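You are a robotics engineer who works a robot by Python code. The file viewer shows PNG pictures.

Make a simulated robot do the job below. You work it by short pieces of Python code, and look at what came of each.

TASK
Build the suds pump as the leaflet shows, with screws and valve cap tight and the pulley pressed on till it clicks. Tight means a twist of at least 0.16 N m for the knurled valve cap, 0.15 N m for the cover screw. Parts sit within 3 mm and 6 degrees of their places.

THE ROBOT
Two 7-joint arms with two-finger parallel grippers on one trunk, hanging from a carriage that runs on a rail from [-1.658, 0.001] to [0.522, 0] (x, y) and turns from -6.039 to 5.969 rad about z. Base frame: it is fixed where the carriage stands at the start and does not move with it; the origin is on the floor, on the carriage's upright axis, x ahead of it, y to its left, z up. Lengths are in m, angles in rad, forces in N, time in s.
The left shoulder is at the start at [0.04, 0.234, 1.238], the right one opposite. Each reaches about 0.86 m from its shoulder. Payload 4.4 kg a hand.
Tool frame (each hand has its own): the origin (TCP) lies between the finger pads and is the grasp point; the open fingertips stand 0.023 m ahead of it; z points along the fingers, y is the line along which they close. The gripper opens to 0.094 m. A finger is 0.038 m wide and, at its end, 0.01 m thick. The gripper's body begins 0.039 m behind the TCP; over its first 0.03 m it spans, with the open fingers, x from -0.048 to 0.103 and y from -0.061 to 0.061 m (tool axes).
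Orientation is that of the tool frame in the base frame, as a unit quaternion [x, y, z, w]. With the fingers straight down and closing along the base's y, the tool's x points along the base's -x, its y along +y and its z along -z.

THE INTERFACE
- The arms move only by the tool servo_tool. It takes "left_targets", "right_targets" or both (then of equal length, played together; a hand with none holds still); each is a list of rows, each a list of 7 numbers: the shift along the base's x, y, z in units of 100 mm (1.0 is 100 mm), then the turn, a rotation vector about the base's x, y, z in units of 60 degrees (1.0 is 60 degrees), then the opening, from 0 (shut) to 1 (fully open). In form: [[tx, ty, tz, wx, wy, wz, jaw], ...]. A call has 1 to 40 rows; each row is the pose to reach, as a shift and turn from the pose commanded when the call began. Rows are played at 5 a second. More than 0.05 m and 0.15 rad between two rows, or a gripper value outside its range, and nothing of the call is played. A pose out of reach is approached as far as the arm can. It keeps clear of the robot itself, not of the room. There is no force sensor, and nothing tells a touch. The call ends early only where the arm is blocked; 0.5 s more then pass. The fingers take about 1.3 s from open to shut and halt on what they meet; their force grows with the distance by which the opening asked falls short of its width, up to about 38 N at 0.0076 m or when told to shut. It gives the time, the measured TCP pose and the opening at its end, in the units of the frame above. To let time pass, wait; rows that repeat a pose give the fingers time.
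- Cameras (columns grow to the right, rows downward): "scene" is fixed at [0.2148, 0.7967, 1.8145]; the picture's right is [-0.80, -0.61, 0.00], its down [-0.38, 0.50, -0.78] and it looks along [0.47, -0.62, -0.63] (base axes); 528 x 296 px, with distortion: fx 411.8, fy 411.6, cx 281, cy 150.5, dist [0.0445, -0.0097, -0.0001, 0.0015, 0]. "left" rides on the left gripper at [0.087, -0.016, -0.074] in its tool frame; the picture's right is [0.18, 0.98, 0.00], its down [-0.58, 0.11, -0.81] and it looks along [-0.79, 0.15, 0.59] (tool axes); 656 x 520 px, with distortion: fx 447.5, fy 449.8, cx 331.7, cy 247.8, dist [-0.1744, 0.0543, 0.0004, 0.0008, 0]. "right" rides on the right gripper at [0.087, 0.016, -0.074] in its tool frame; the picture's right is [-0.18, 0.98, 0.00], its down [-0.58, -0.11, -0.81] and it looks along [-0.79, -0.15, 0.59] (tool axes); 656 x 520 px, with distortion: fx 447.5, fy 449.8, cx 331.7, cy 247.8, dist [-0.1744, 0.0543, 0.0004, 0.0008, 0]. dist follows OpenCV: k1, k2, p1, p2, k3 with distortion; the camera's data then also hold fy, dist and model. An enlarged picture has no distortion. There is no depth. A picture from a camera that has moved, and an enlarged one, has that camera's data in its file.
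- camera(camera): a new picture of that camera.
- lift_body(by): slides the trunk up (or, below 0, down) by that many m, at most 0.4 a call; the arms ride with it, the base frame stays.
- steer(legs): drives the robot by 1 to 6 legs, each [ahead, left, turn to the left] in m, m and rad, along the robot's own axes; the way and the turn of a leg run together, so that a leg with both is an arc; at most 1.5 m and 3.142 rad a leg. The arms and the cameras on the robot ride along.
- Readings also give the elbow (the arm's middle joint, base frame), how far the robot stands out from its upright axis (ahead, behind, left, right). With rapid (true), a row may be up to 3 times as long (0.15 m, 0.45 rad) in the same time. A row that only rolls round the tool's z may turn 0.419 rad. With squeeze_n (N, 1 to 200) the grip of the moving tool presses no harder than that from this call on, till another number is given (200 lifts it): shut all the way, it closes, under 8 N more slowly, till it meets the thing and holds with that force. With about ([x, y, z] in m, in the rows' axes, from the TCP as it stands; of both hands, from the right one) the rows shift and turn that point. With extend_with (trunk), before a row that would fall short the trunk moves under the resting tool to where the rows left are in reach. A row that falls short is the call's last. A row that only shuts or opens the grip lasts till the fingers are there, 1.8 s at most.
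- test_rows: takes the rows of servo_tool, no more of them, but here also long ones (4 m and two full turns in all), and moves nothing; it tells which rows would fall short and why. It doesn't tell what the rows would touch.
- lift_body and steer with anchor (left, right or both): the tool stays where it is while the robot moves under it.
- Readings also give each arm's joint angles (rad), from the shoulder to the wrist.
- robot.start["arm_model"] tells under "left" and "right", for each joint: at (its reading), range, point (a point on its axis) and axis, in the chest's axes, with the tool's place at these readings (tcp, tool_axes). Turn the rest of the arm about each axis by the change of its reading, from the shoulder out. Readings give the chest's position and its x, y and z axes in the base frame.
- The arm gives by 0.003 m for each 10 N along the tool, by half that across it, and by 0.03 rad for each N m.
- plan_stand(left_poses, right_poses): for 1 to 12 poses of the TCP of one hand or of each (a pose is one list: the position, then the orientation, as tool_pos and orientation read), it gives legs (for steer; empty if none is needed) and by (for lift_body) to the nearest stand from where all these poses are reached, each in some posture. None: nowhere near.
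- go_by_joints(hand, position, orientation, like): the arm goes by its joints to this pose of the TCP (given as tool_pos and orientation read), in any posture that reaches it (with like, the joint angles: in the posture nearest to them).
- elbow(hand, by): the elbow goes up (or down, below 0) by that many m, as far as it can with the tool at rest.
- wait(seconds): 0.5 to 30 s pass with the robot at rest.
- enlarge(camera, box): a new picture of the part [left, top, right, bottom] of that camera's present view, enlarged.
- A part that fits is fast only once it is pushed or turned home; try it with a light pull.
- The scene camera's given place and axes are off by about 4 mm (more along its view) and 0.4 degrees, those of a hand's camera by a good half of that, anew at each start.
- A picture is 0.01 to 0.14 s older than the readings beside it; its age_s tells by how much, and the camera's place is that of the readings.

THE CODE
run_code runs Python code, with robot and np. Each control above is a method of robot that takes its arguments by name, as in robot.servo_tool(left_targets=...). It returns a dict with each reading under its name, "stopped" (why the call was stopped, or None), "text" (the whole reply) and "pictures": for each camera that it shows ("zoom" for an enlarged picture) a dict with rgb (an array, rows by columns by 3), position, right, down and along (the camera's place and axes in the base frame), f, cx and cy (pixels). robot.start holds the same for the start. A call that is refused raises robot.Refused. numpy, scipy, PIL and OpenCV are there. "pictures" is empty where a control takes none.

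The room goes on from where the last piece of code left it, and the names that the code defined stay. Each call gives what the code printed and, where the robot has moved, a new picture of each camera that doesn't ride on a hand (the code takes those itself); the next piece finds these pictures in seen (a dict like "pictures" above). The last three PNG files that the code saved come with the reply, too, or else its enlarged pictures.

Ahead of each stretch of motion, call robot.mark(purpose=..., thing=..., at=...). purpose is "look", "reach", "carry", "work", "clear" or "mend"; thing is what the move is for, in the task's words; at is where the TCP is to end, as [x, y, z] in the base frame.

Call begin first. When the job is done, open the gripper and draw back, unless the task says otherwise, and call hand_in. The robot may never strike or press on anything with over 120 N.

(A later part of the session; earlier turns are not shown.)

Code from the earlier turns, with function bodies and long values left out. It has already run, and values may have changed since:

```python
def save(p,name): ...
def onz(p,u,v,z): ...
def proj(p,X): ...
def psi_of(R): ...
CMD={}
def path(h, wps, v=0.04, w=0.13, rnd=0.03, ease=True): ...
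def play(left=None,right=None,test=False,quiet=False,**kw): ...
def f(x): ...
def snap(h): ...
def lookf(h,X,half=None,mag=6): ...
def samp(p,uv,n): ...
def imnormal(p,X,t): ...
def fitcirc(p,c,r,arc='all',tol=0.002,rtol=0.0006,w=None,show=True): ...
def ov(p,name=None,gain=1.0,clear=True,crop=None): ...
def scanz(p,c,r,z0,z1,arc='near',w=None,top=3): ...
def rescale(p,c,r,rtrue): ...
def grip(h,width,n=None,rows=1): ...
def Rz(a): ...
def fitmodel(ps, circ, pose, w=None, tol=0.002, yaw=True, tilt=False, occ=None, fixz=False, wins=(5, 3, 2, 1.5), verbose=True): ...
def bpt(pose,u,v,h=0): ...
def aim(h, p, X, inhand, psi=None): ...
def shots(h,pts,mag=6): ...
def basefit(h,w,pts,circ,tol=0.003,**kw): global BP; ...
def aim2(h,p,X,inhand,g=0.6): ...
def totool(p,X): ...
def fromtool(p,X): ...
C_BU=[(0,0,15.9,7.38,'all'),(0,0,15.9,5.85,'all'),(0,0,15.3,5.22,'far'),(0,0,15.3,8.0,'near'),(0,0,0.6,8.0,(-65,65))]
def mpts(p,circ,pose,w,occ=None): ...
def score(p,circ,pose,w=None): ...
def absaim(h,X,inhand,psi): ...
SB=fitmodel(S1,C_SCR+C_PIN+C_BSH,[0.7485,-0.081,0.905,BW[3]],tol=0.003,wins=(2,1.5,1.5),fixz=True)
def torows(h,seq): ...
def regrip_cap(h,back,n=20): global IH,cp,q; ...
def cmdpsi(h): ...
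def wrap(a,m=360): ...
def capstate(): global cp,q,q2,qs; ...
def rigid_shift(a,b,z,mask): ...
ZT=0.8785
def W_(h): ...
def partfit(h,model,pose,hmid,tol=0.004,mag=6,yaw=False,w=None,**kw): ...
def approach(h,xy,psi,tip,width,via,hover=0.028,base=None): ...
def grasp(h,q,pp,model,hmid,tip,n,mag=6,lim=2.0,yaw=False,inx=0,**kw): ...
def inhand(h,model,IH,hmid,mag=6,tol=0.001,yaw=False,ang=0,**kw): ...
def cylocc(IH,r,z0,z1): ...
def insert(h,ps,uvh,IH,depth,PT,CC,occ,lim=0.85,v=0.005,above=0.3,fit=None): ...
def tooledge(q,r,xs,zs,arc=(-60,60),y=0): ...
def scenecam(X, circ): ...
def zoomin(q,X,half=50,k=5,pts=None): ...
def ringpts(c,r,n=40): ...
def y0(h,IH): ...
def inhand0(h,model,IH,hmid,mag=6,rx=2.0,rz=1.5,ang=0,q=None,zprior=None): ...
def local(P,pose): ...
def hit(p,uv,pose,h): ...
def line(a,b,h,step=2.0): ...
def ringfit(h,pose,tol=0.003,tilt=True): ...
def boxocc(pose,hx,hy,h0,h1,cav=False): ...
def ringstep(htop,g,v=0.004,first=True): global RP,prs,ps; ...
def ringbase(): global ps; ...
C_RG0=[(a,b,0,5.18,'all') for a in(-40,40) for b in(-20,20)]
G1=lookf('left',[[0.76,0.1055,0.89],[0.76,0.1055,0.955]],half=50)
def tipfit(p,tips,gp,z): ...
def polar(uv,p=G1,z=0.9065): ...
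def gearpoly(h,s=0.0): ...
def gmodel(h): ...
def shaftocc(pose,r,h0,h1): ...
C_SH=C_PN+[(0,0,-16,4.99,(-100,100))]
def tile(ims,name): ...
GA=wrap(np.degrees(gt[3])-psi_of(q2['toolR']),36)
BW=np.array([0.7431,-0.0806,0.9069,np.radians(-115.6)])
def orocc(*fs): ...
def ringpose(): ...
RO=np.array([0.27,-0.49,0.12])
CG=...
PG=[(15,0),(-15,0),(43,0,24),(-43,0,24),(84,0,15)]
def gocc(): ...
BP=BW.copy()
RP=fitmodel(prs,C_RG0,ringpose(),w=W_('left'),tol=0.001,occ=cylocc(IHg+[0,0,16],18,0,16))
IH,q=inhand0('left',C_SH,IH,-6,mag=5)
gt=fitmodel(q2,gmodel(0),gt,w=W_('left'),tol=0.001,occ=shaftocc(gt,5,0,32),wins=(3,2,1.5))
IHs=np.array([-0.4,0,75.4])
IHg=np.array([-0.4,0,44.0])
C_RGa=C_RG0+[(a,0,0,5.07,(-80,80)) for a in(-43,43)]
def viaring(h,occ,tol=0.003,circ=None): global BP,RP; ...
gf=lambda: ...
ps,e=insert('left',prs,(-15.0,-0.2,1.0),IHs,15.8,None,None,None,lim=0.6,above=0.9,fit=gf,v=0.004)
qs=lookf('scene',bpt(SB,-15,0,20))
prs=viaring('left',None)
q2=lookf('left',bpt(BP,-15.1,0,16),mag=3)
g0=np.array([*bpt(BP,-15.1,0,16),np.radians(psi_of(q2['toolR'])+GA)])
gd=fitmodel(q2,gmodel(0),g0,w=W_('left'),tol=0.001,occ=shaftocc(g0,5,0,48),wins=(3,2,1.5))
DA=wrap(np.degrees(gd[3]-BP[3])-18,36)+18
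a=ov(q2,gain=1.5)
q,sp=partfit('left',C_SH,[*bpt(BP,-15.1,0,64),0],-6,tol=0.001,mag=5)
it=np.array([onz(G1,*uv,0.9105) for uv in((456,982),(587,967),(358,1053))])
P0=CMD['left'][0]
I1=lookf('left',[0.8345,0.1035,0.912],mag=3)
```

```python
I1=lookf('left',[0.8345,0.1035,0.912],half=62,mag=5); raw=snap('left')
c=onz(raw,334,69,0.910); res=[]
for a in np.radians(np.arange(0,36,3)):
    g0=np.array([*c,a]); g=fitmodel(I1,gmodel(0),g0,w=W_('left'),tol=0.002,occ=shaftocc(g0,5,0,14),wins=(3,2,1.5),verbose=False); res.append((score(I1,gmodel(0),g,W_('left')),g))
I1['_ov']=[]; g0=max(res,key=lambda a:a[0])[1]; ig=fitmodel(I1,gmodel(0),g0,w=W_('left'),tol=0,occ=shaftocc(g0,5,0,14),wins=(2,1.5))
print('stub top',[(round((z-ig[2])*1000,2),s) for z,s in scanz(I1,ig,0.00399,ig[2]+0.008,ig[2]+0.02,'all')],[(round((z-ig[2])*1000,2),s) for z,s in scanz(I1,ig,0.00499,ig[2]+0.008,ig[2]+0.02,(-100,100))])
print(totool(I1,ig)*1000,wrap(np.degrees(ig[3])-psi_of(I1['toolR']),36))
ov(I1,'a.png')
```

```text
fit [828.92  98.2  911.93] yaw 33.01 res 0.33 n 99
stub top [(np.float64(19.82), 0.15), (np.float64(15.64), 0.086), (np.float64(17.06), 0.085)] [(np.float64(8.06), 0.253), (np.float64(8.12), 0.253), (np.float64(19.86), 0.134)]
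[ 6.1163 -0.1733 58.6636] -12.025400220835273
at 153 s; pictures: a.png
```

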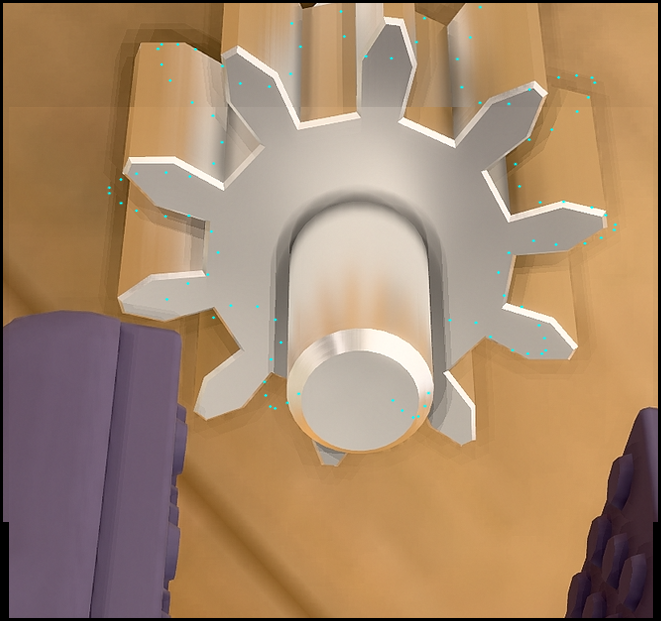

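```python
tips=[(396,24),(540,93),(606,220),(574,351),(470,441),(202,415),(121,305),(128,170),(232,57)]
P,x,sd=tipfit(I1,tips,None,0.910); a0=np.angle(np.exp(10j*np.arctan2(P[:,1]-x[1],P[:,0]-x[0])).sum())/10; print(x,sd,np.degrees(a0))
g0=np.array([*rescale(I1,np.array([x[0],x[1],0.910]),x[2],0.01762),a0]); ig=fitmodel(I1,gmodel(0),g0,w=W_('left'),tol=0,occ=shaftocc(g0,5,0,14),wins=(3,2,1.5))
c,rr,e=fitcirc(I1,onz(I1,360,401,0.924),0.004,tol=0.0003,rtol=0.0002); o=I1['position']; d=c-o; s=((ig[:2]-o[:2])@d[:2])/(d[:2]@d[:2]); print('stub top',((o+d*s)-ig[:3])*1000,rr*s)
print(totool(I1,ig)*1000,wrap(np.degrees(ig[3])-psi_of(I1['toolR']),36))
ov(I1,'a.png')
```

```text
[0.8323 0.1027 0.0176] 8.135501840366643e-05 12.783079272227098
fit [832.43 102.73 909.88] yaw 12.60 res 0.38 n 105
stub top [-0.0113  0.0074 15.9045] 0.00398942211741133
[ 0.4295  0.5366 60.7102] 3.564915556693535
at 153 s; pictures: a.png
```

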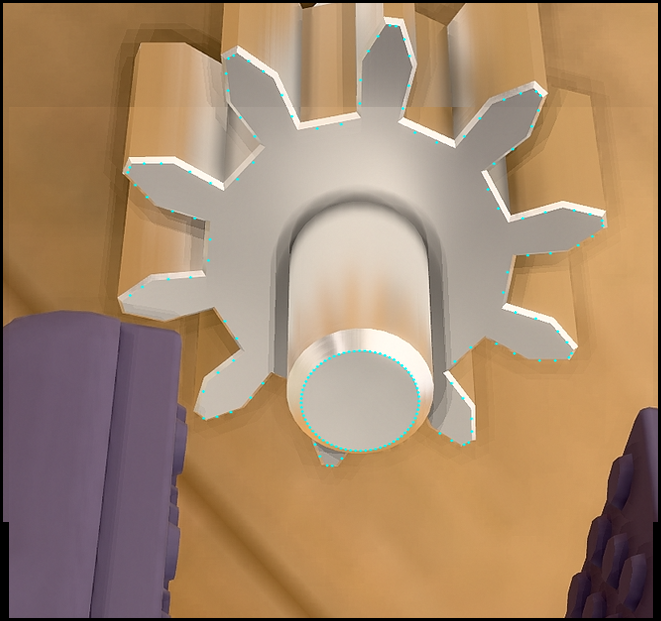

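```python
C_ID=[(0,0,16,3.99,'all'),(0,0,15,4.99,(-100,100))]+gmodel(0)
tg=aim('left',I1,ig[:3],[0,0,26.3]); P0=CMD['left'][0]
play(left=path('left',[((tg[0],tg[1],P0[2]-0.012),None,None),(tg,None,0.022)],v=0.016))
q,ig=partfit('left',C_ID,ig,5,tol=0.002,mag=3,yaw=True,occ=shaftocc(ig,5,0,15)); e=totool(q,ig)*1000; b=ov(q)
assert abs(e[0])<2 and abs(e[1])<2 and e[2]>24
r=grip('left',0,20)
IH,q=inhand0('left',C_ID[:2],[e[0],0,e[2]],12,mag=5); a=ov(q)
q2=lookf('left',fromtool(q,IH),mag=3); g0=np.array([*fromtool(q2,IH),ig[3]]); ig=fitmodel(q2,gmodel(0),g0,w=W_('left'),tol=0.0005,occ=shaftocc(g0,5,0,16),wins=(3,2,1.5)); print(totool(q2,ig)*1000)
GA=wrap(np.degrees(ig[3])-psi_of(q2['toolR']),36); PSI=60+wrap(np.degrees(BW[3])-(DA-18)-(60+GA),36); print(GA,PSI)
tile([b,a,ov(q2)],'a.png')
```

```text
left t 154.7 at [0.8325 0.103  0.9355] err mm [ 0.14 -1.2  -1.33] psi 44.99 tilt [-0.05  0.09] w 0.0221 q [0.429, 0.522, -1.168, 1.915, 0.597, -1.599, 1.953]
fit [831.71 103.26 909.38] yaw 12.51 res 0.17 n 115
  in tool [ 0.39  0.7  26.08] score 0.36
left t 156.1 at [0.8325 0.103  0.9355] err mm [ 0.14 -1.19 -1.31] psi 44.99 tilt [-0.05  0.1 ] w 0.0094 q [0.429, 0.522, -1.168, 1.915, 0.595, -1.6, 1.953]
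  in hand [ 0.04  0.   26.37] score 0.39
fit [829.77  98.68 915.52] yaw 12.17 res 0.13 n 22
[ 5.0119 -1.174  19.9557]
3.1807664606411237 61.23093807725806
at 156 s; pictures: scene, a.png
```

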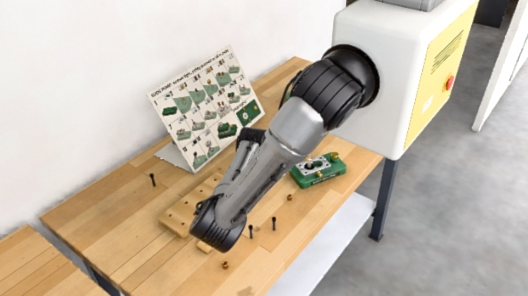

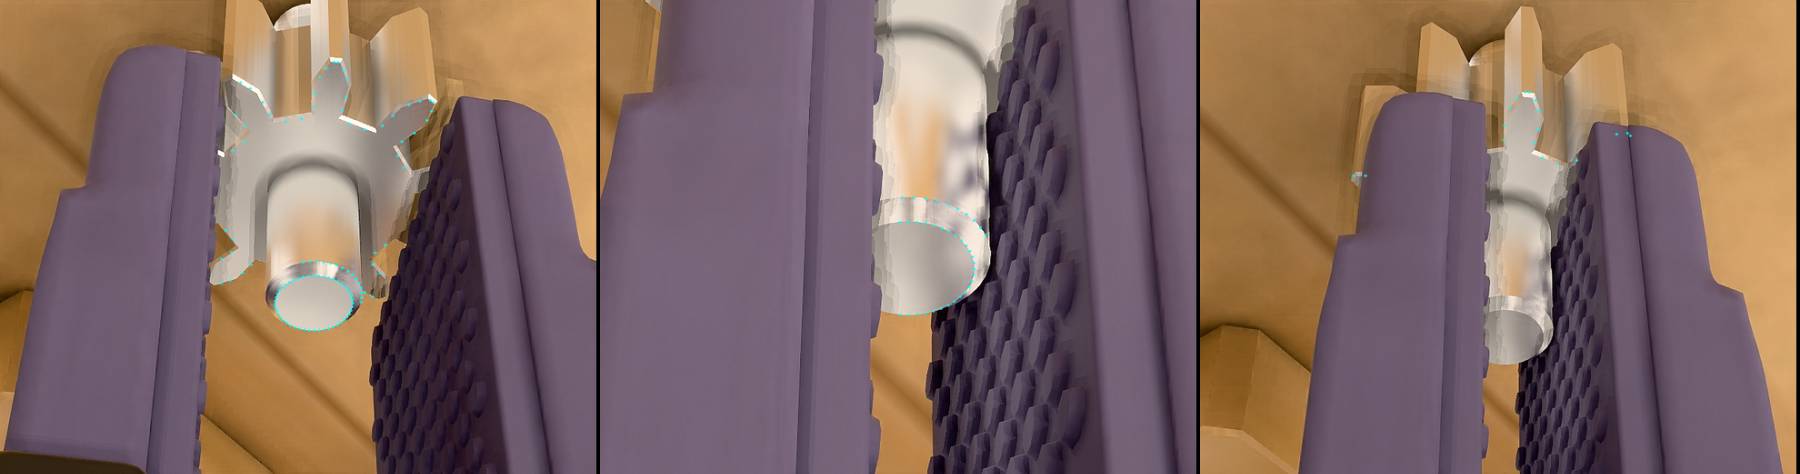

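```python
def gearangle(q2,c,a0,w,rng=4):
    M=[(*gearpoly(0),(-45,45)),(*gearpoly(-15.65,0.35),(-45,45))]
    pose=np.array([*c,a0]); X,T,_=mpts(q2,M,pose,w); out=[]
    for d in np.arange(-rng,rng,0.1):
        R=Rz(a0+np.radians(d)); uv,n=imnormal(q2,c+X@R.T,T@R.T); out.append((np.sqrt(samp(q2,uv,n)).mean(),d))
    s,d=max(out); q2['_ov']=[proj(q2,c+X@Rz(a0+np.radians(d)).T)]; return a0+np.radians(d),s
q2=lookf('left',fromtool(q,IH+[8,0,6]),mag=5); an,s=gearangle(q2,fromtool(q2,IH),np.radians(12.5),W_('left')); GA=wrap(np.degrees(an)-psi_of(q2['toolR']),36); a=ov(q2)
PSI=60+wrap(np.degrees(BW[3])-(DA-18)-(60+GA),36); print(GA,s,PSI)
IHg=IH.copy(); IHs=IH+[0,0,31.5]
robot.mark(purpose='carry',thing='idler gear',at=[0.736,-0.094,0.949])
P0=CMD['left'][0]; tg=absaim('left',bpt(BW,15.1,0,6),IHs,PSI)
sq=path('left',[(P0+[0,0,0.075],None,None),((0.80,-0.06,1.02),PSI,None),(tg+[0.004,-0.002,0.05],PSI,None),(tg+[0,0,0.025],PSI,None),(tg,PSI,None)],rnd=0.02)
play(left=sq,test=True); r=play(left=sq)
tile([a,snap('left')['rgb'],lookf('scene',bpt(SB,10,0,20))['rgb']],'a.png')
```

```text
2.807301061141878 0.2956081796161834 61.60440347675731
every row is in reach
left t 158.9 at [ 0.7345 -0.093   0.9696] err mm [-0.73  0.62 -1.82] psi 61.41 tilt [-0.02 -0.24] w 0.0094 q [0.412, 0.061, -1.377, 1.831, 0.431, -1.827, 2.552]
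at 159 s; pictures: scene, a.png
```

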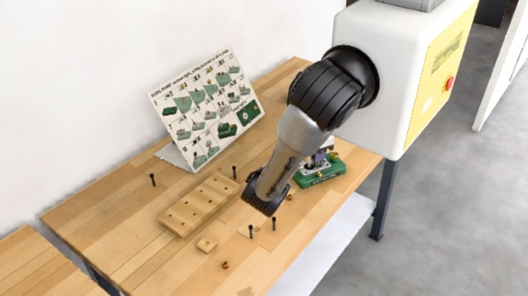

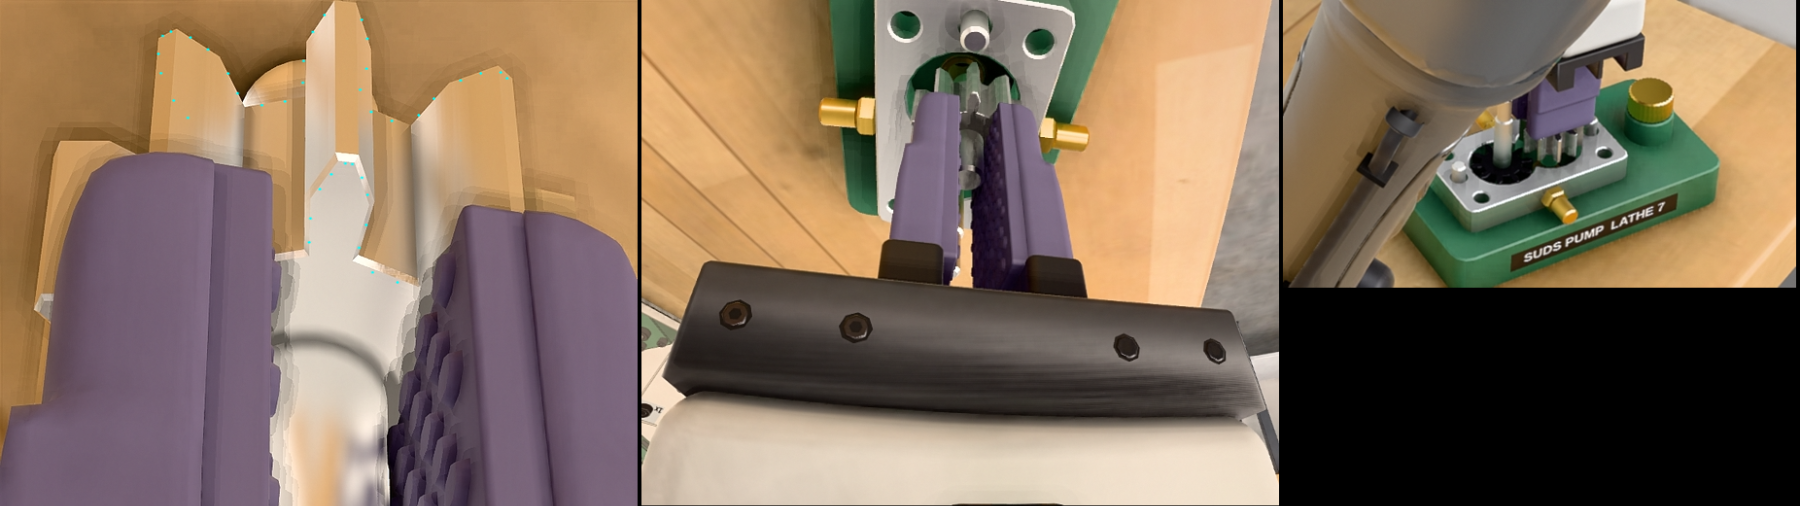

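```python
C_RGb=C_RGa+[line((-45,-28.2),(45,-28.2),0),line((-45,28.2),(45,28.2),0),line((51.2,-23),(51.2,23),0)]
def pinocc(): return orocc(shaftocc(np.array([*bpt(BP,43,0,0),0]),4,16.5,26),shaftocc(np.array([*bpt(BP,-43,0,0),0]),4,16.5,26),shaftocc(np.array([*bpt(BP,-15.1,0,0),0]),5,16.5,64))
gf=lambda: viaring('left',orocc(cylocc(IHg+[0,0,16],18,0,16),pinocc()),circ=C_RGb)
BP=BW.copy(); prs=gf(); print(totool(prs[0],bpt(BP,15.1,0,0))*1000-IHs, 'tooth angle in base',wrap(psi_of(prs[0]['toolR'])+GA-np.degrees(BP[3]),36)); a=[ov(p) for p in prs[-2:]]
ps,e=insert('left',prs,(15.3,-0.2,1.0),IHs,5,None,None,None,lim=0.55,above=0.9,fit=gf,v=0.003)
IH2,q=inhand0('left',C_ID[:2],IHg,12,mag=5)
tile([ov(ps[-1]),ov(q),lookf('scene',bpt(SB,10,0,20))['rgb']],'a.png')
```

```text
fit [741.98 -80.29 925.15] yaw -115.81 res 0.19 n 188
[-0.1936 -1.608   3.1323] tooth angle in base 0.14809051925374206
fit [743.66 -81.02 925.43] yaw -115.77 res 0.15 n 197
  at mouth, error [-0.35 -1.01  1.72]
fit [741.79 -81.99 924.88] yaw -115.76 res 0.19 n 191
  at mouth, error [0.2  0.47 0.96]
left t 161.2 at [ 0.737  -0.0953  0.9634] err mm [ 0.29 -1.04 -0.06] psi 61.41 tilt [-0.  -0.2] w 0.0094 q [0.408, 0.059, -1.377, 1.808, 0.426, -1.808, 2.541]
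fit [742.86 -81.72 923.96] yaw -115.61 res 0.19 n 196
  inserted, error [ 0.03  0.39 -2.94] wanted -5
  in hand [ 0.34  0.   26.02] score 0.50
at 161 s; pictures: scene, a.png
```

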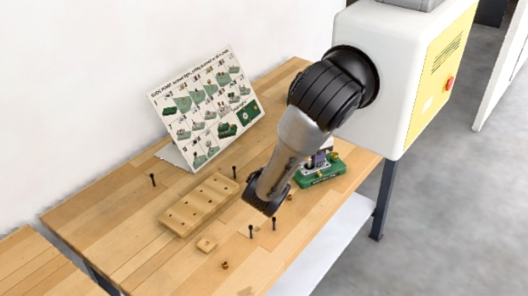

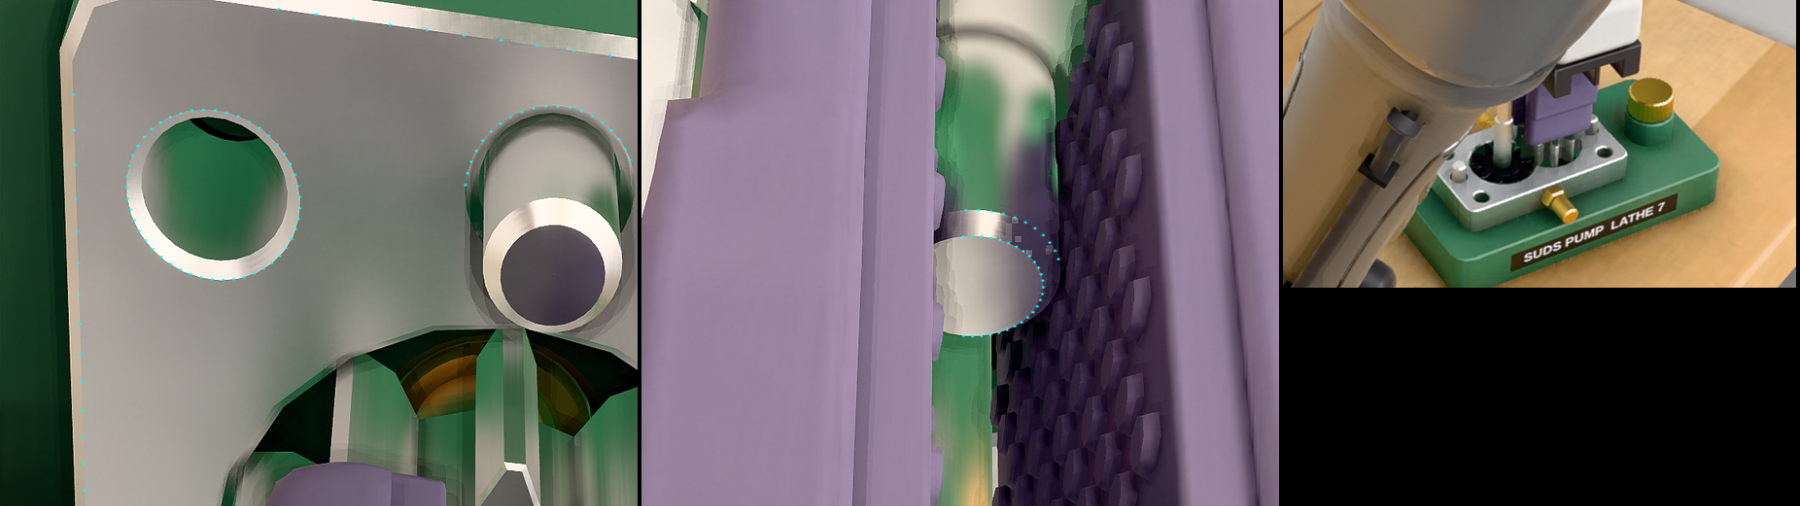

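```python
def deeper(h,ps,uvh,IH,depth,fit,g=0.5,v=0.004):
    tg=aim2(h,ps[0],bpt(BP,*uvh),[IH[0],0,IH[2]-depth],g); play(**{h:path(h,[(tg,None,None)],v=v)})
    ps=fit(); e=totool(ps[0],bpt(BP,*uvh))*1000-[IH[0],0,IH[2]]; print('  inserted, error',np.round(e,2),'wanted',-depth); return ps,e
ps,e=deeper('left',ps,(15.3,-0.2,1.0),IHs,9,gf)
if e[2]<-7: ps,e=deeper('left',ps,(15.3,-0.2,1.0),IHs,15,gf)
IH2,q=inhand0('left',C_ID[:2],IHg,12,mag=5)
tile([ov(ps[-1]),ov(q),lookf('scene',bpt(SB,10,0,20))['rgb']],'a.png')
```

```text
left t 162.1 at [ 0.7372 -0.0927  0.9565] err mm [ 0.73  1.51 -0.88] psi 61.50 tilt [ 0.06 -0.15] w 0.0094 q [0.405, 0.063, -1.379, 1.796, 0.419, -1.792, 2.536]
fit [743.14 -81.07 923.27] yaw -115.51 res 0.26 n 198
  inserted, error [ 1.83 -0.58 -9.12] wanted -9
left t 163.1 at [ 0.7368 -0.0944  0.9519] err mm [0.49 0.8  0.4 ] psi 61.52 tilt [0.07 0.26] w 0.0094 q [0.4, 0.058, -1.384, 1.777, 0.412, -1.784, 2.534]
fit [742.97 -80.87 924.27] yaw -115.56 res 0.16 n 191
  inserted, error [  0.36  -0.05 -14.72] wanted -15
  in hand [ 0.38  0.   26.1 ] score 0.53
at 163 s; pictures: scene, a.png
```

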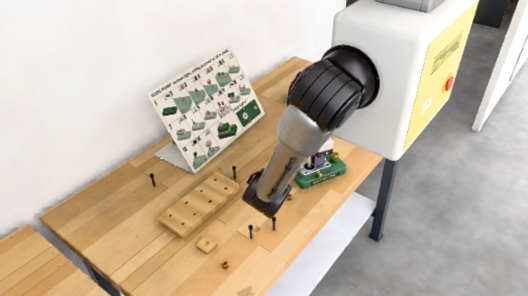

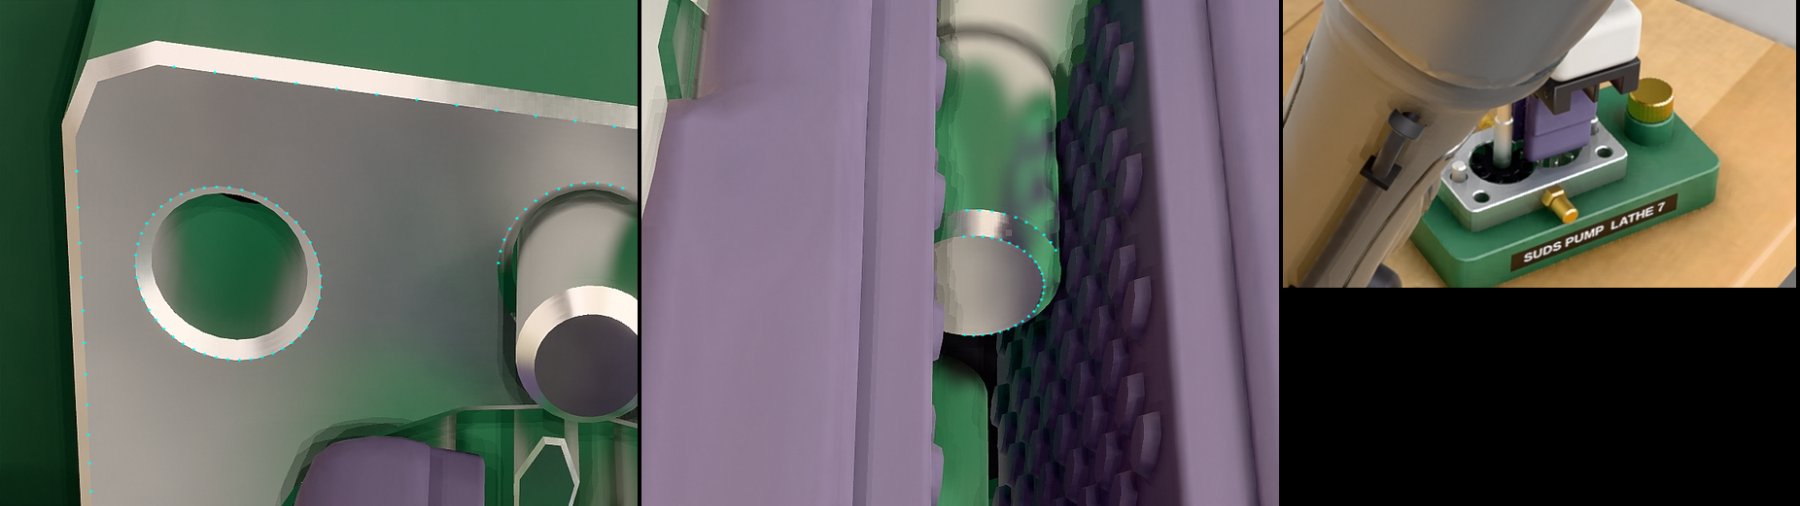

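```python
robot.mark(purpose='clear',thing='idler gear',at=[0.736,-0.094,1.02])
r=grip('left',0.026)
prs=viaring('left',pinocc(),circ=C_RGb)
q=lookf('left',bpt(BP,15.1,0,26),mag=4); sc=scanz(q,bpt(BP,15.2,-0.1),0.00399,BP[2]+0.028,BP[2]+0.038,'all',w=W_('left')); print([(round((z-BP[2])*1000,2),s) for z,s in sc]); a=q['rgb']
assert abs(sc[0][0]-BP[2]-0.032)<0.0008
robot.mark(purpose='reach',thing='bush',at=[0.739,0.056,0.911])
P0=CMD['left'][0]
r=approach('left',(0.7394,0.0555),61.5,9,0.030,[(P0+[0,0,0.062],None,None),((0.738,0.02,1.015),None,0.03)])
q,pp=partfit('left',C_BU,[0.7394,0.0555,ZT,0],8,mag=5,tol=0.005)
tile([a,ov(q),snap('left')['rgb']],'b.png')
```

```text
left t 163.9 at [ 0.737  -0.0944  0.9501] err mm [ 0.63  0.72 -1.46] psi 61.50 tilt [0.08 0.29] w 0.0262 q [0.401, 0.056, -1.384, 1.773, 0.412, -1.784, 2.534]
fit [743.3  -79.38 922.66] yaw -115.57 res 0.20 n 202
[(np.float64(32.08), 0.376), (np.float64(37.8), 0.178), (np.float64(33.4), 0.175)]
left t 166.1 at [0.7396 0.0555 0.9376] err mm [ 1.62 -0.58 -1.63] psi 61.48 tilt [0.02 0.11] w 0.0302 q [0.337, 0.457, -1.307, 2.054, 0.445, -1.688, 2.438]
fit [739.2   55.31 878.89] yaw -0.00 res 0.20 n 208
  in tool [ 0.49  0.24 58.68] score 0.56
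at 166 s; pictures: scene, b.png
```

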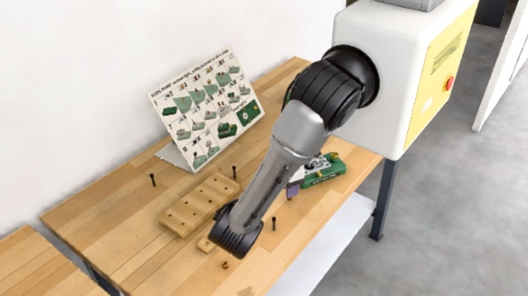

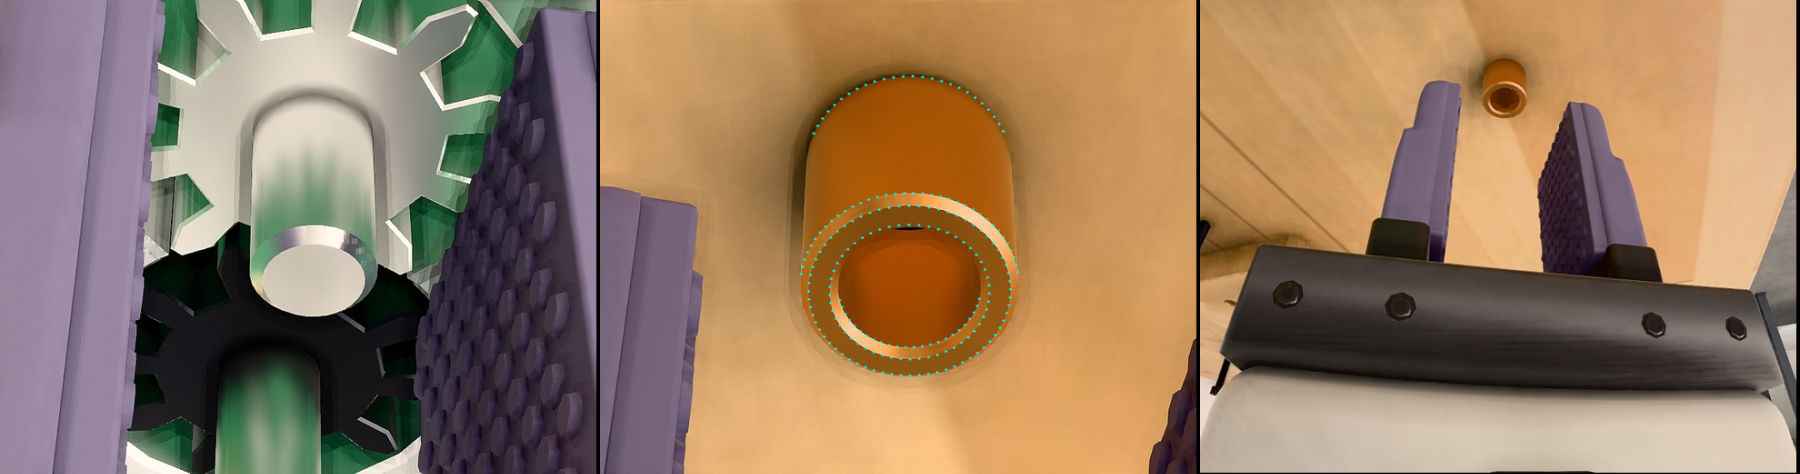

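```python
IH,q,pp=grasp('left',q,pp,C_BU,8,8,12,mag=5)
robot.mark(purpose='carry',thing='bush',at=[0.736,-0.094,0.958])
P0=CMD['left'][0]; tg=absaim('left',bpt(BW,15.2,-0.1,37),IH,62)
r=play(left=path('left',[(P0+[0,-0.003,0.112],None,None),([tg[0],tg[1]-0.001,1.025],62,None),(tg+[0,0,0.02],62,None),(tg,62,None)],rnd=0.02))
IH,q,pp=inhand('left',C_BU,IH,8,mag=5)
gf=lambda: viaring('left',orocc(cylocc(IH,8,0,16),pinocc()),circ=C_RGb)
BP=BW.copy(); prs=gf(); print(totool(prs[0],bpt(BP,15.2,-0.1,32))*1000-IH)
q3=lookf('left',bpt(BP,15.1,0,30),mag=5); print(local(fitmodel(q3,[(0,0,15,4.99,(-80,80)),(0,0,0,4.99,(-70,70))],[*bpt(BP,15.2,-0.1,16),0],w=W_('left'),tol=0.0005,yaw=False,fixz=True,occ=cylocc(IH,8,0,16))[:3],BP))
tile([ov(q),ov(q3),snap('left')['rgb']],'b.png')
```

```text
left t 167.1 at [0.7398 0.0545 0.9103] err mm [ 2.19 -1.3  -1.19] psi 61.43 tilt [-0.    0.29] w 0.0302 q [0.328, 0.454, -1.332, 1.977, 0.422, -1.611, 2.426]
fit [739.78  54.58 878.49] yaw 0.00 res 0.27 n 208
  in tool [ 0.09 -0.08 31.83] score 0.48
left t 168.7 at [0.7397 0.0545 0.9103] err mm [ 2.11 -1.33 -1.22] psi 61.42 tilt [0.   0.27] w 0.0151 q [0.326, 0.454, -1.332, 1.977, 0.422, -1.611, 2.426]
fit [739.77  54.88 878.84] yaw -0.00 res 0.24 n 152
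  in tool [-0.24  0.03 31.47] score 0.46
left t 171.2 at [ 0.738  -0.0928  0.9752] err mm [ 3.05  1.12 -0.92] psi 61.92 tilt [0.44 0.03] w 0.015 q [0.422, 0.058, -1.377, 1.841, 0.438, -1.843, 2.567]
fit [738.21 -92.51 943.69] yaw 0.00 res 0.26 n 151
  in tool [-0.2   0.15 31.46] score 0.51
fit [743.57 -79.73 922.73] yaw -115.58 res 0.22 n 151
[1.1292 0.3105 5.4587]
fit [737.04 -93.13 922.23] yaw 0.00 res 0.22 n 41
[15.1761 -0.5609 16.    ]
at 171 s; pictures: scene, a.png, b.png
```

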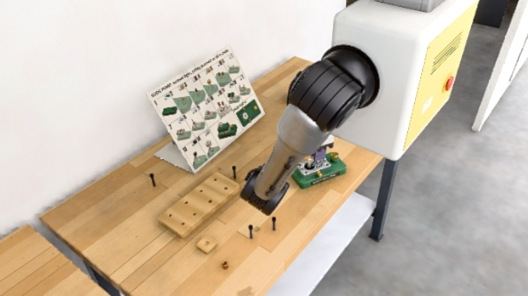

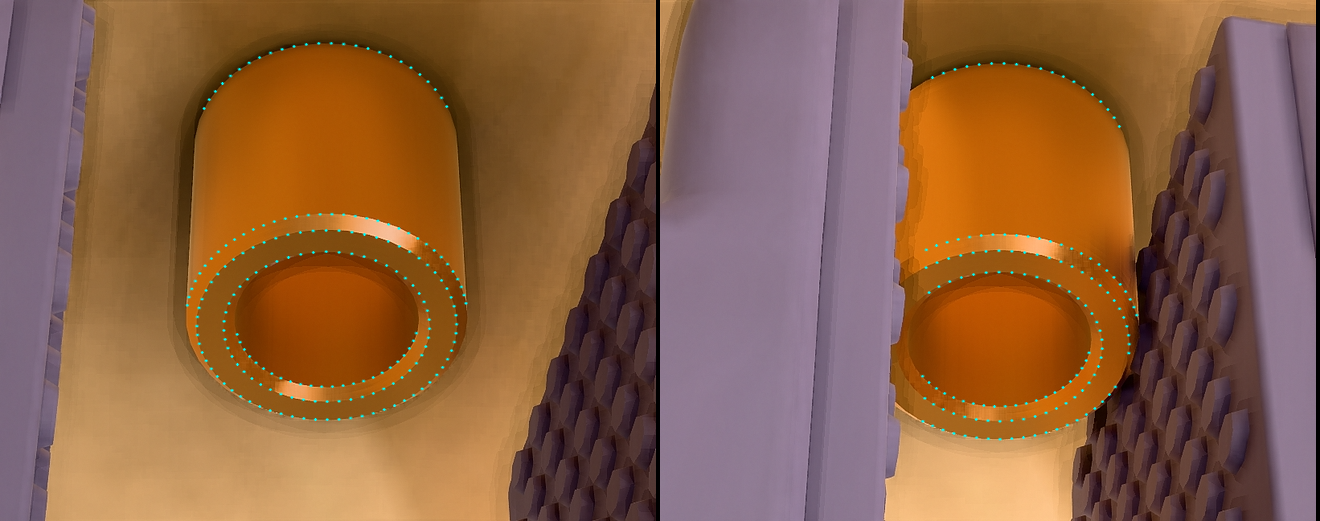

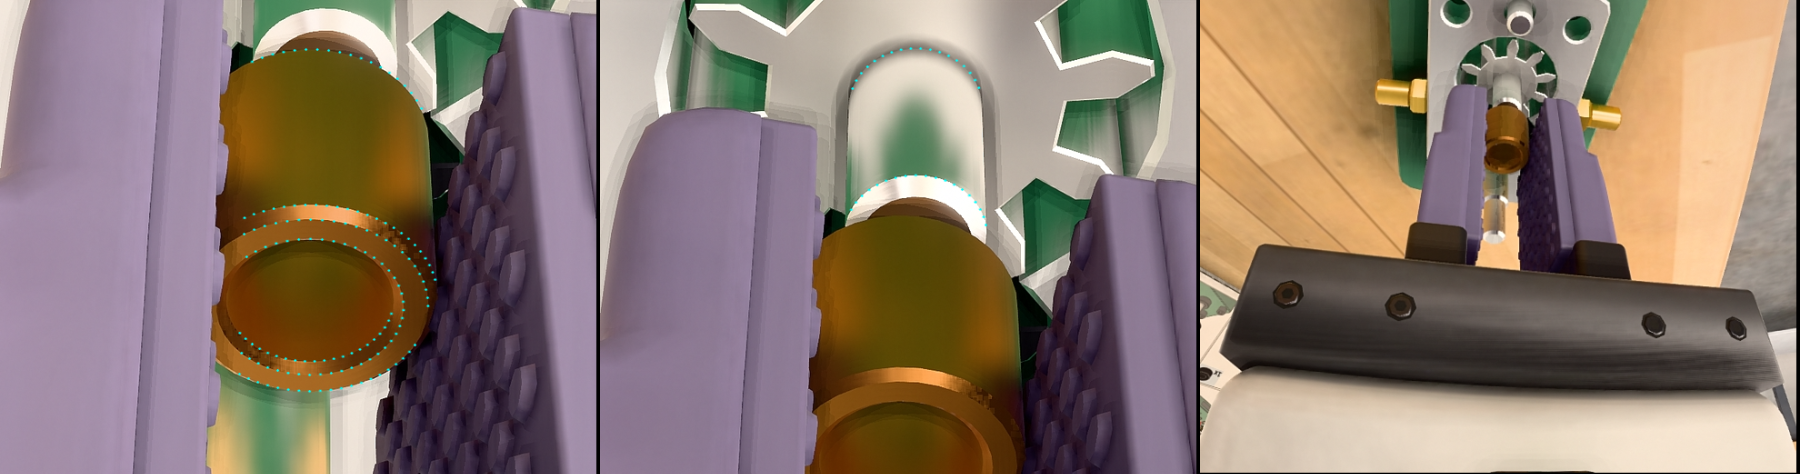

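```python
ps,e=insert('left',prs,(15.18,-0.5,32),IH,12,None,None,None,lim=0.8,fit=gf)
assert e[2]<-9.5
robot.mark(purpose='clear',thing='bush',at=[0.736,-0.094,1.02])
r=grip('left',0.028)
prs=viaring('left',pinocc(),circ=C_RGb)
q,pp=partfit('left',C_BU[:2]+C_BU[3:],[*bpt(BP,15.18,-0.5,16),0],8,tol=0.001,mag=5); hb=local(pp[:3],BP); print(hb); a=ov(q)
assert abs(hb[2]-16)<1
robot.mark(purpose='reach',thing='bush',at=[0.731,0.360,0.911])
P0=CMD['left'][0]
r=approach('left',(0.7315,0.360),-26,8,0.030,[(P0+[0,0,0.065],None,None),((0.735,0.05,1.025),35,0.03),((0.732,0.31,1.0),-20,0.03)])
q,pp=partfit('left',C_BU,[0.7315,0.360,ZT,0],8,mag=5,tol=0.005)
tile([a,ov(q),snap('left')['rgb']],'b.png')
```

```text
fit [743.58 -80.09 923.28] yaw -115.65 res 0.18 n 179
  at mouth, error [ 0.28 -1.22 -0.42]
fit [743.86 -82.14 926.26] yaw -115.73 res 0.18 n 185
  at mouth, error [-0.1  -1.14 -2.34]
fit [743.56 -81.57 926.31] yaw -115.63 res 0.15 n 178
  at mouth, error [-0.35 -0.07 -0.57]
left t 174.0 at [ 0.7359 -0.0949  0.9631] err mm [0.48 0.2  0.22] psi 62.05 tilt [0.3  0.02] w 0.015 q [0.41, 0.056, -1.384, 1.806, 0.421, -1.808, 2.557]
fit [742.91 -80.37 923.74] yaw -115.53 res 0.15 n 181
  inserted, error [-0.98  0.18 -7.63] wanted -12
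Traceback (most recent call last):
  File "code93", line 3, in <module>
    assert e[2]<-9.5
           ^^^^^^^^^
AssertionError
at 174 s; pictures: scene, 1114_zoom.png, 1115_zoom.png, 1116_zoom.png
```

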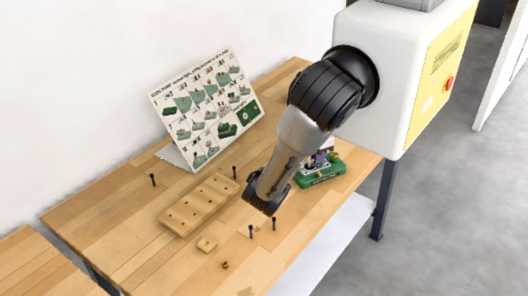

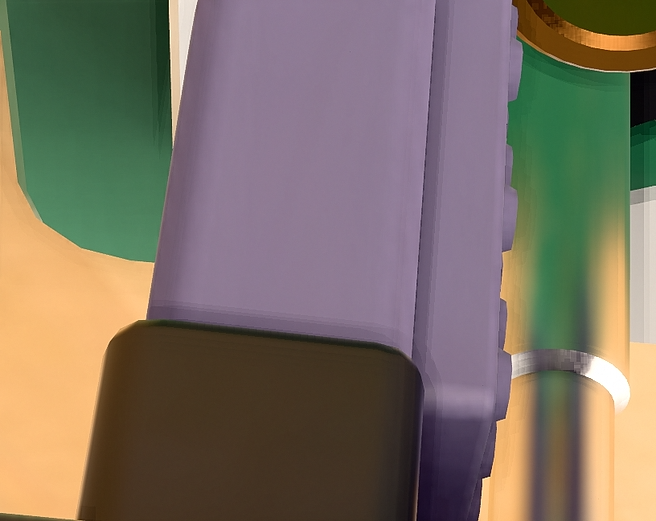

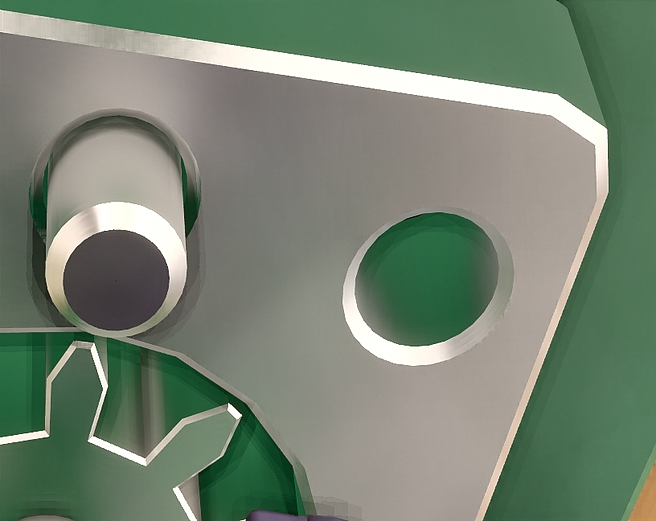

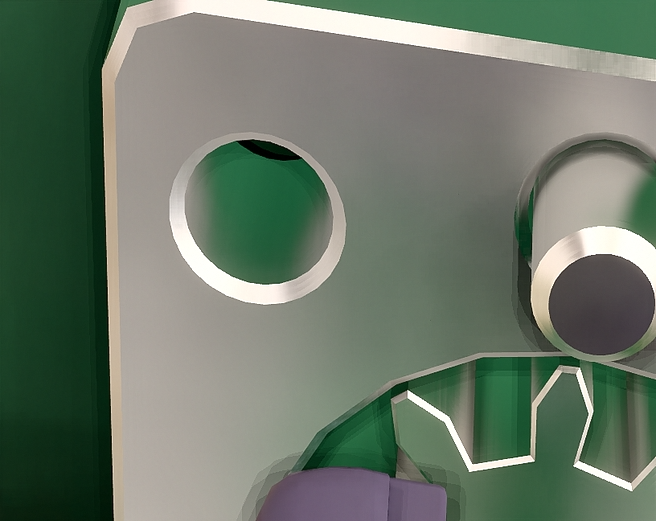

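```python
C_RGb=C_RGa+[(a,b,-0.8,4.38,'far') for a in(-40,40) for b in(-20,20)]+[line((-45,-28.2),(45,-28.2),0),line((-45,28.2),(45,28.2),0),line((51.2,-23),(51.2,23),0),line((-51.2,-23),(-51.2,23),0)]
def viaring(h,occ,tol=0.003,circ=None):
    global BP,RP
    prs=shots(h,[bpt(BP,a,b,16.5) for a in(-41,41) for b in(-14,14)],mag=5); M=circ or C_RGb; res=[]
    cam=prs[0]['position']; y0_=ringpose(); y0_[2]=BW[2]+0.0165; d=(y0_[:3]-cam)/np.linalg.norm(y0_[:3]-cam)
    for dz in(-0.002,0,0.002):
        g=fitmodel(prs,M,y0_+[*(d*dz),0],w=W_(h),tol=tol,occ=occ,fixz=True,wins=(4,),verbose=False); g=fitmodel(prs,M,g,w=W_(h),tol=0,occ=occ,wins=(4,3,2,1.5),verbose=False)
        sc=[];
        for p in prs:
            X,T,_=mpts(p,M,g,W_(h),occ)
            if len(X)>3: R=Rz(g[3]); uv,n=imnormal(p,g[:3]+X@R.T,T@R.T); sc.append(np.sqrt(samp(p,uv,n)))
        res.append((np.concatenate(sc).mean(),g))
    for p in prs: p['_ov']=[]
    RP=fitmodel(prs,M,max(res,key=lambda a:a[0])[1],w=W_(h),tol=0,occ=occ,wins=(1.5,))
    y=RP[3]-np.radians(RO[2]); BP=np.array([*(RP[:3]-Rz(y)@np.array([RO[0],RO[1],16.5])/1000),y]); return prs
gf=lambda: viaring('left',orocc(cylocc(IH,8,0,16),pinocc()))
prs=gf(); IH2,q,pp=inhand('left',C_BU,IH,8,mag=4); print(local(pp[:3],BP))
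tile([ov(q),ov(prs[-1])],'a.png')
```

```text
fit [742.91 -80.36 923.71] yaw -115.53 res 0.17 n 238
fit [735.82 -95.78 933.24] yaw 0.00 res 0.38 n 152
  in tool [ 0.89 -0.17 29.82] score 0.38
[17.2465 -0.2064 26.0345]
at 174 s; pictures: a.png
```

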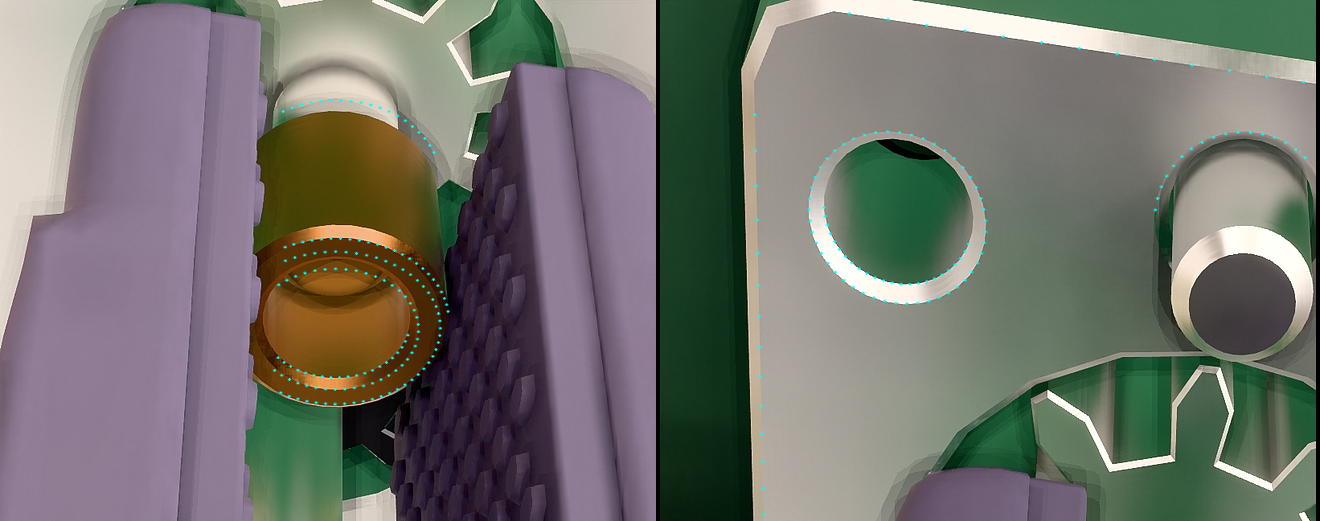

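```python
robot.mark(purpose='clear',thing='bush',at=[0.736,-0.094,1.02])
r=grip('left',0.028)
prs=viaring('left',pinocc())
q,pp=partfit('left',C_BU[:2]+C_BU[3:],[*bpt(BP,15.18,-0.5,16),0],8,tol=0.001,mag=4); hb=local(pp[:3],BP); print(hb); ov(q,'a.png')
```

```text
left t 174.8 at [ 0.7361 -0.0949  0.9617] err mm [ 0.67  0.18 -1.15] psi 62.03 tilt [ 0.2  -0.07] w 0.0284 q [0.408, 0.058, -1.384, 1.806, 0.421, -1.808, 2.555]
fit [743.15 -80.55 923.32] yaw -115.54 res 0.25 n 307
fit [736.6  -93.86 922.41] yaw 0.00 res 0.21 n 184
  in tool [-1.15  0.23 39.28] score 0.52
[15.1071 -0.6311 15.5833]
at 175 s; pictures: scene, a.png
```

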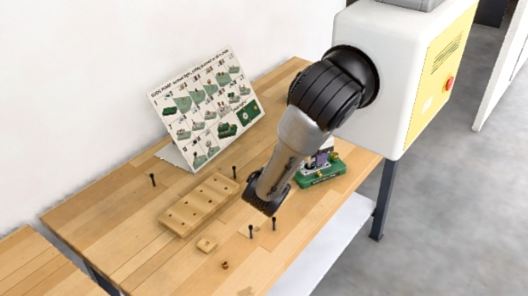

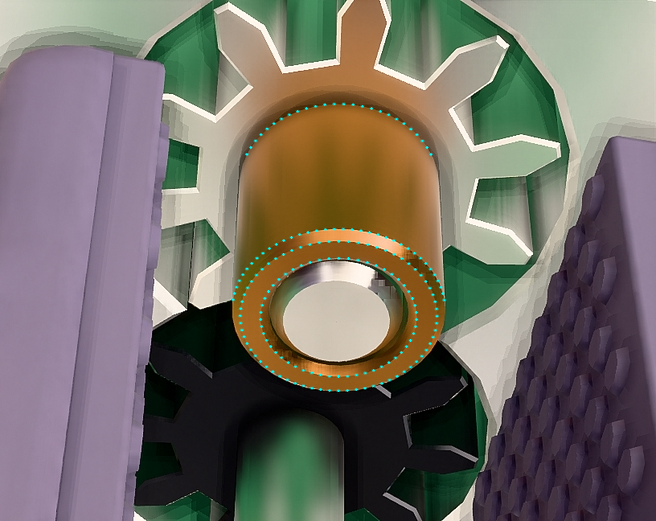

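```python
robot.mark(purpose='reach',thing='bush',at=[0.731,0.360,0.911])
P0=CMD['left'][0]
r=approach('left',(0.7315,0.360),-26,8,0.030,[(P0+[0,0,0.06],None,None),((0.735,0.05,1.025),35,0.03),((0.732,0.31,1.0),-20,0.03)])
q,pp=partfit('left',C_BU,[0.7315,0.360,ZT,0],8,mag=5,tol=0.005)
assert score(q,C_BU,pp,W_('left'))>0.42
IH,q,pp=grasp('left',q,pp,C_BU,8,6,12,mag=5)
robot.mark(purpose='carry',thing='bush',at=[0.750,-0.067,0.975])
P0=CMD['left'][0]; tg=absaim('left',bpt(BW,-15.0,-0.2,64+5),IH,-26)
r=play(left=path('left',[(P0+[0,-0.003,0.085],None,None),((0.74,0.15,1.025),None,None),(tg+[0,0.01,0.018],None,None),(tg,None,None)]))
IH,q,pp=inhand('left',C_BU,IH,8,mag=5)
gf=lambda: viaring('left',orocc(cylocc(IH,8,0,16),pinocc(),shaftocc(np.array([*bpt(BP,15.1,0,0),0]),8,16.5,32)))
BP=BW.copy(); prs=gf(); print(totool(prs[0],bpt(BP,-15.0,-0.2,64))*1000-IH)
q3=lookf('left',bpt(BP,-15.1,0,56),mag=5); print(local(fitmodel(q3,[(0,0,-1,3.99,(-80,80)),(0,0,-16,4.99,(-100,100))],[*bpt(BP,-15.0,-0.2,63.9),0],w=W_('left'),tol=0.001,yaw=False,fixz=True,occ=cylocc(IH,8,0,16))[:3],BP))
tile([ov(q),ov(q3),snap('left')['rgb']],'b.png')
```

```text
left t 178.5 at [0.7312 0.3615 0.9352] err mm [ 1.09  0.95 -3.02] psi -26.23 tilt [-0.32 -0.14] w 0.0296 q [0.658, 1.285, -1.698, 2.131, 0.688, -0.944, 0.71]
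fit [730.56 358.99 878.64] yaw 0.00 res 0.18 n 208
  in tool [-0.8  -2.31 56.55] score 0.51
left t 179.5 at [0.7303 0.3591 0.9088] err mm [ 0.66  1.02 -1.85] psi -26.18 tilt [-0.25 -0.2 ] w 0.0296 q [0.623, 1.232, -1.703, 2.061, 0.653, -0.915, 0.731]
fit [730.83 359.84 877.92] yaw 0.00 res 0.24 n 208
  in tool [-0.23  1.03 30.89] score 0.51
left t 181.1 at [0.7303 0.3592 0.9088] err mm [ 0.66  1.13 -1.86] psi -26.17 tilt [-0.26 -0.2 ] w 0.0152 q [0.623, 1.232, -1.703, 2.061, 0.653, -0.915, 0.731]
fit [730.26 359.1  878.19] yaw 0.00 res 0.21 n 156
  in tool [-0.11  0.01 30.61] score 0.47
left t 184.5 at [ 0.7492 -0.0664  1.0049] err mm [ 1.25 -0.09 -2.27] psi -26.09 tilt [-0.16 -0.21] w 0.0152 q [0.759, 0.143, -1.62, 1.955, 0.761, -1.709, 1.318]
fit [749.38 -66.63 974.06] yaw 0.00 res 0.29 n 155
  in tool [-0.31  0.07 30.88] score 0.51
fit [743.13 -80.7  923.13] yaw -115.54 res 0.13 n 457
[-0.763  -0.1014  3.4333]
fit [749.66 -66.9  970.53] yaw -0.00 res 0.11 n 25
[-15.0003  -0.5858  63.9   ]
at 185 s; pictures: scene, a.png, b.png
```

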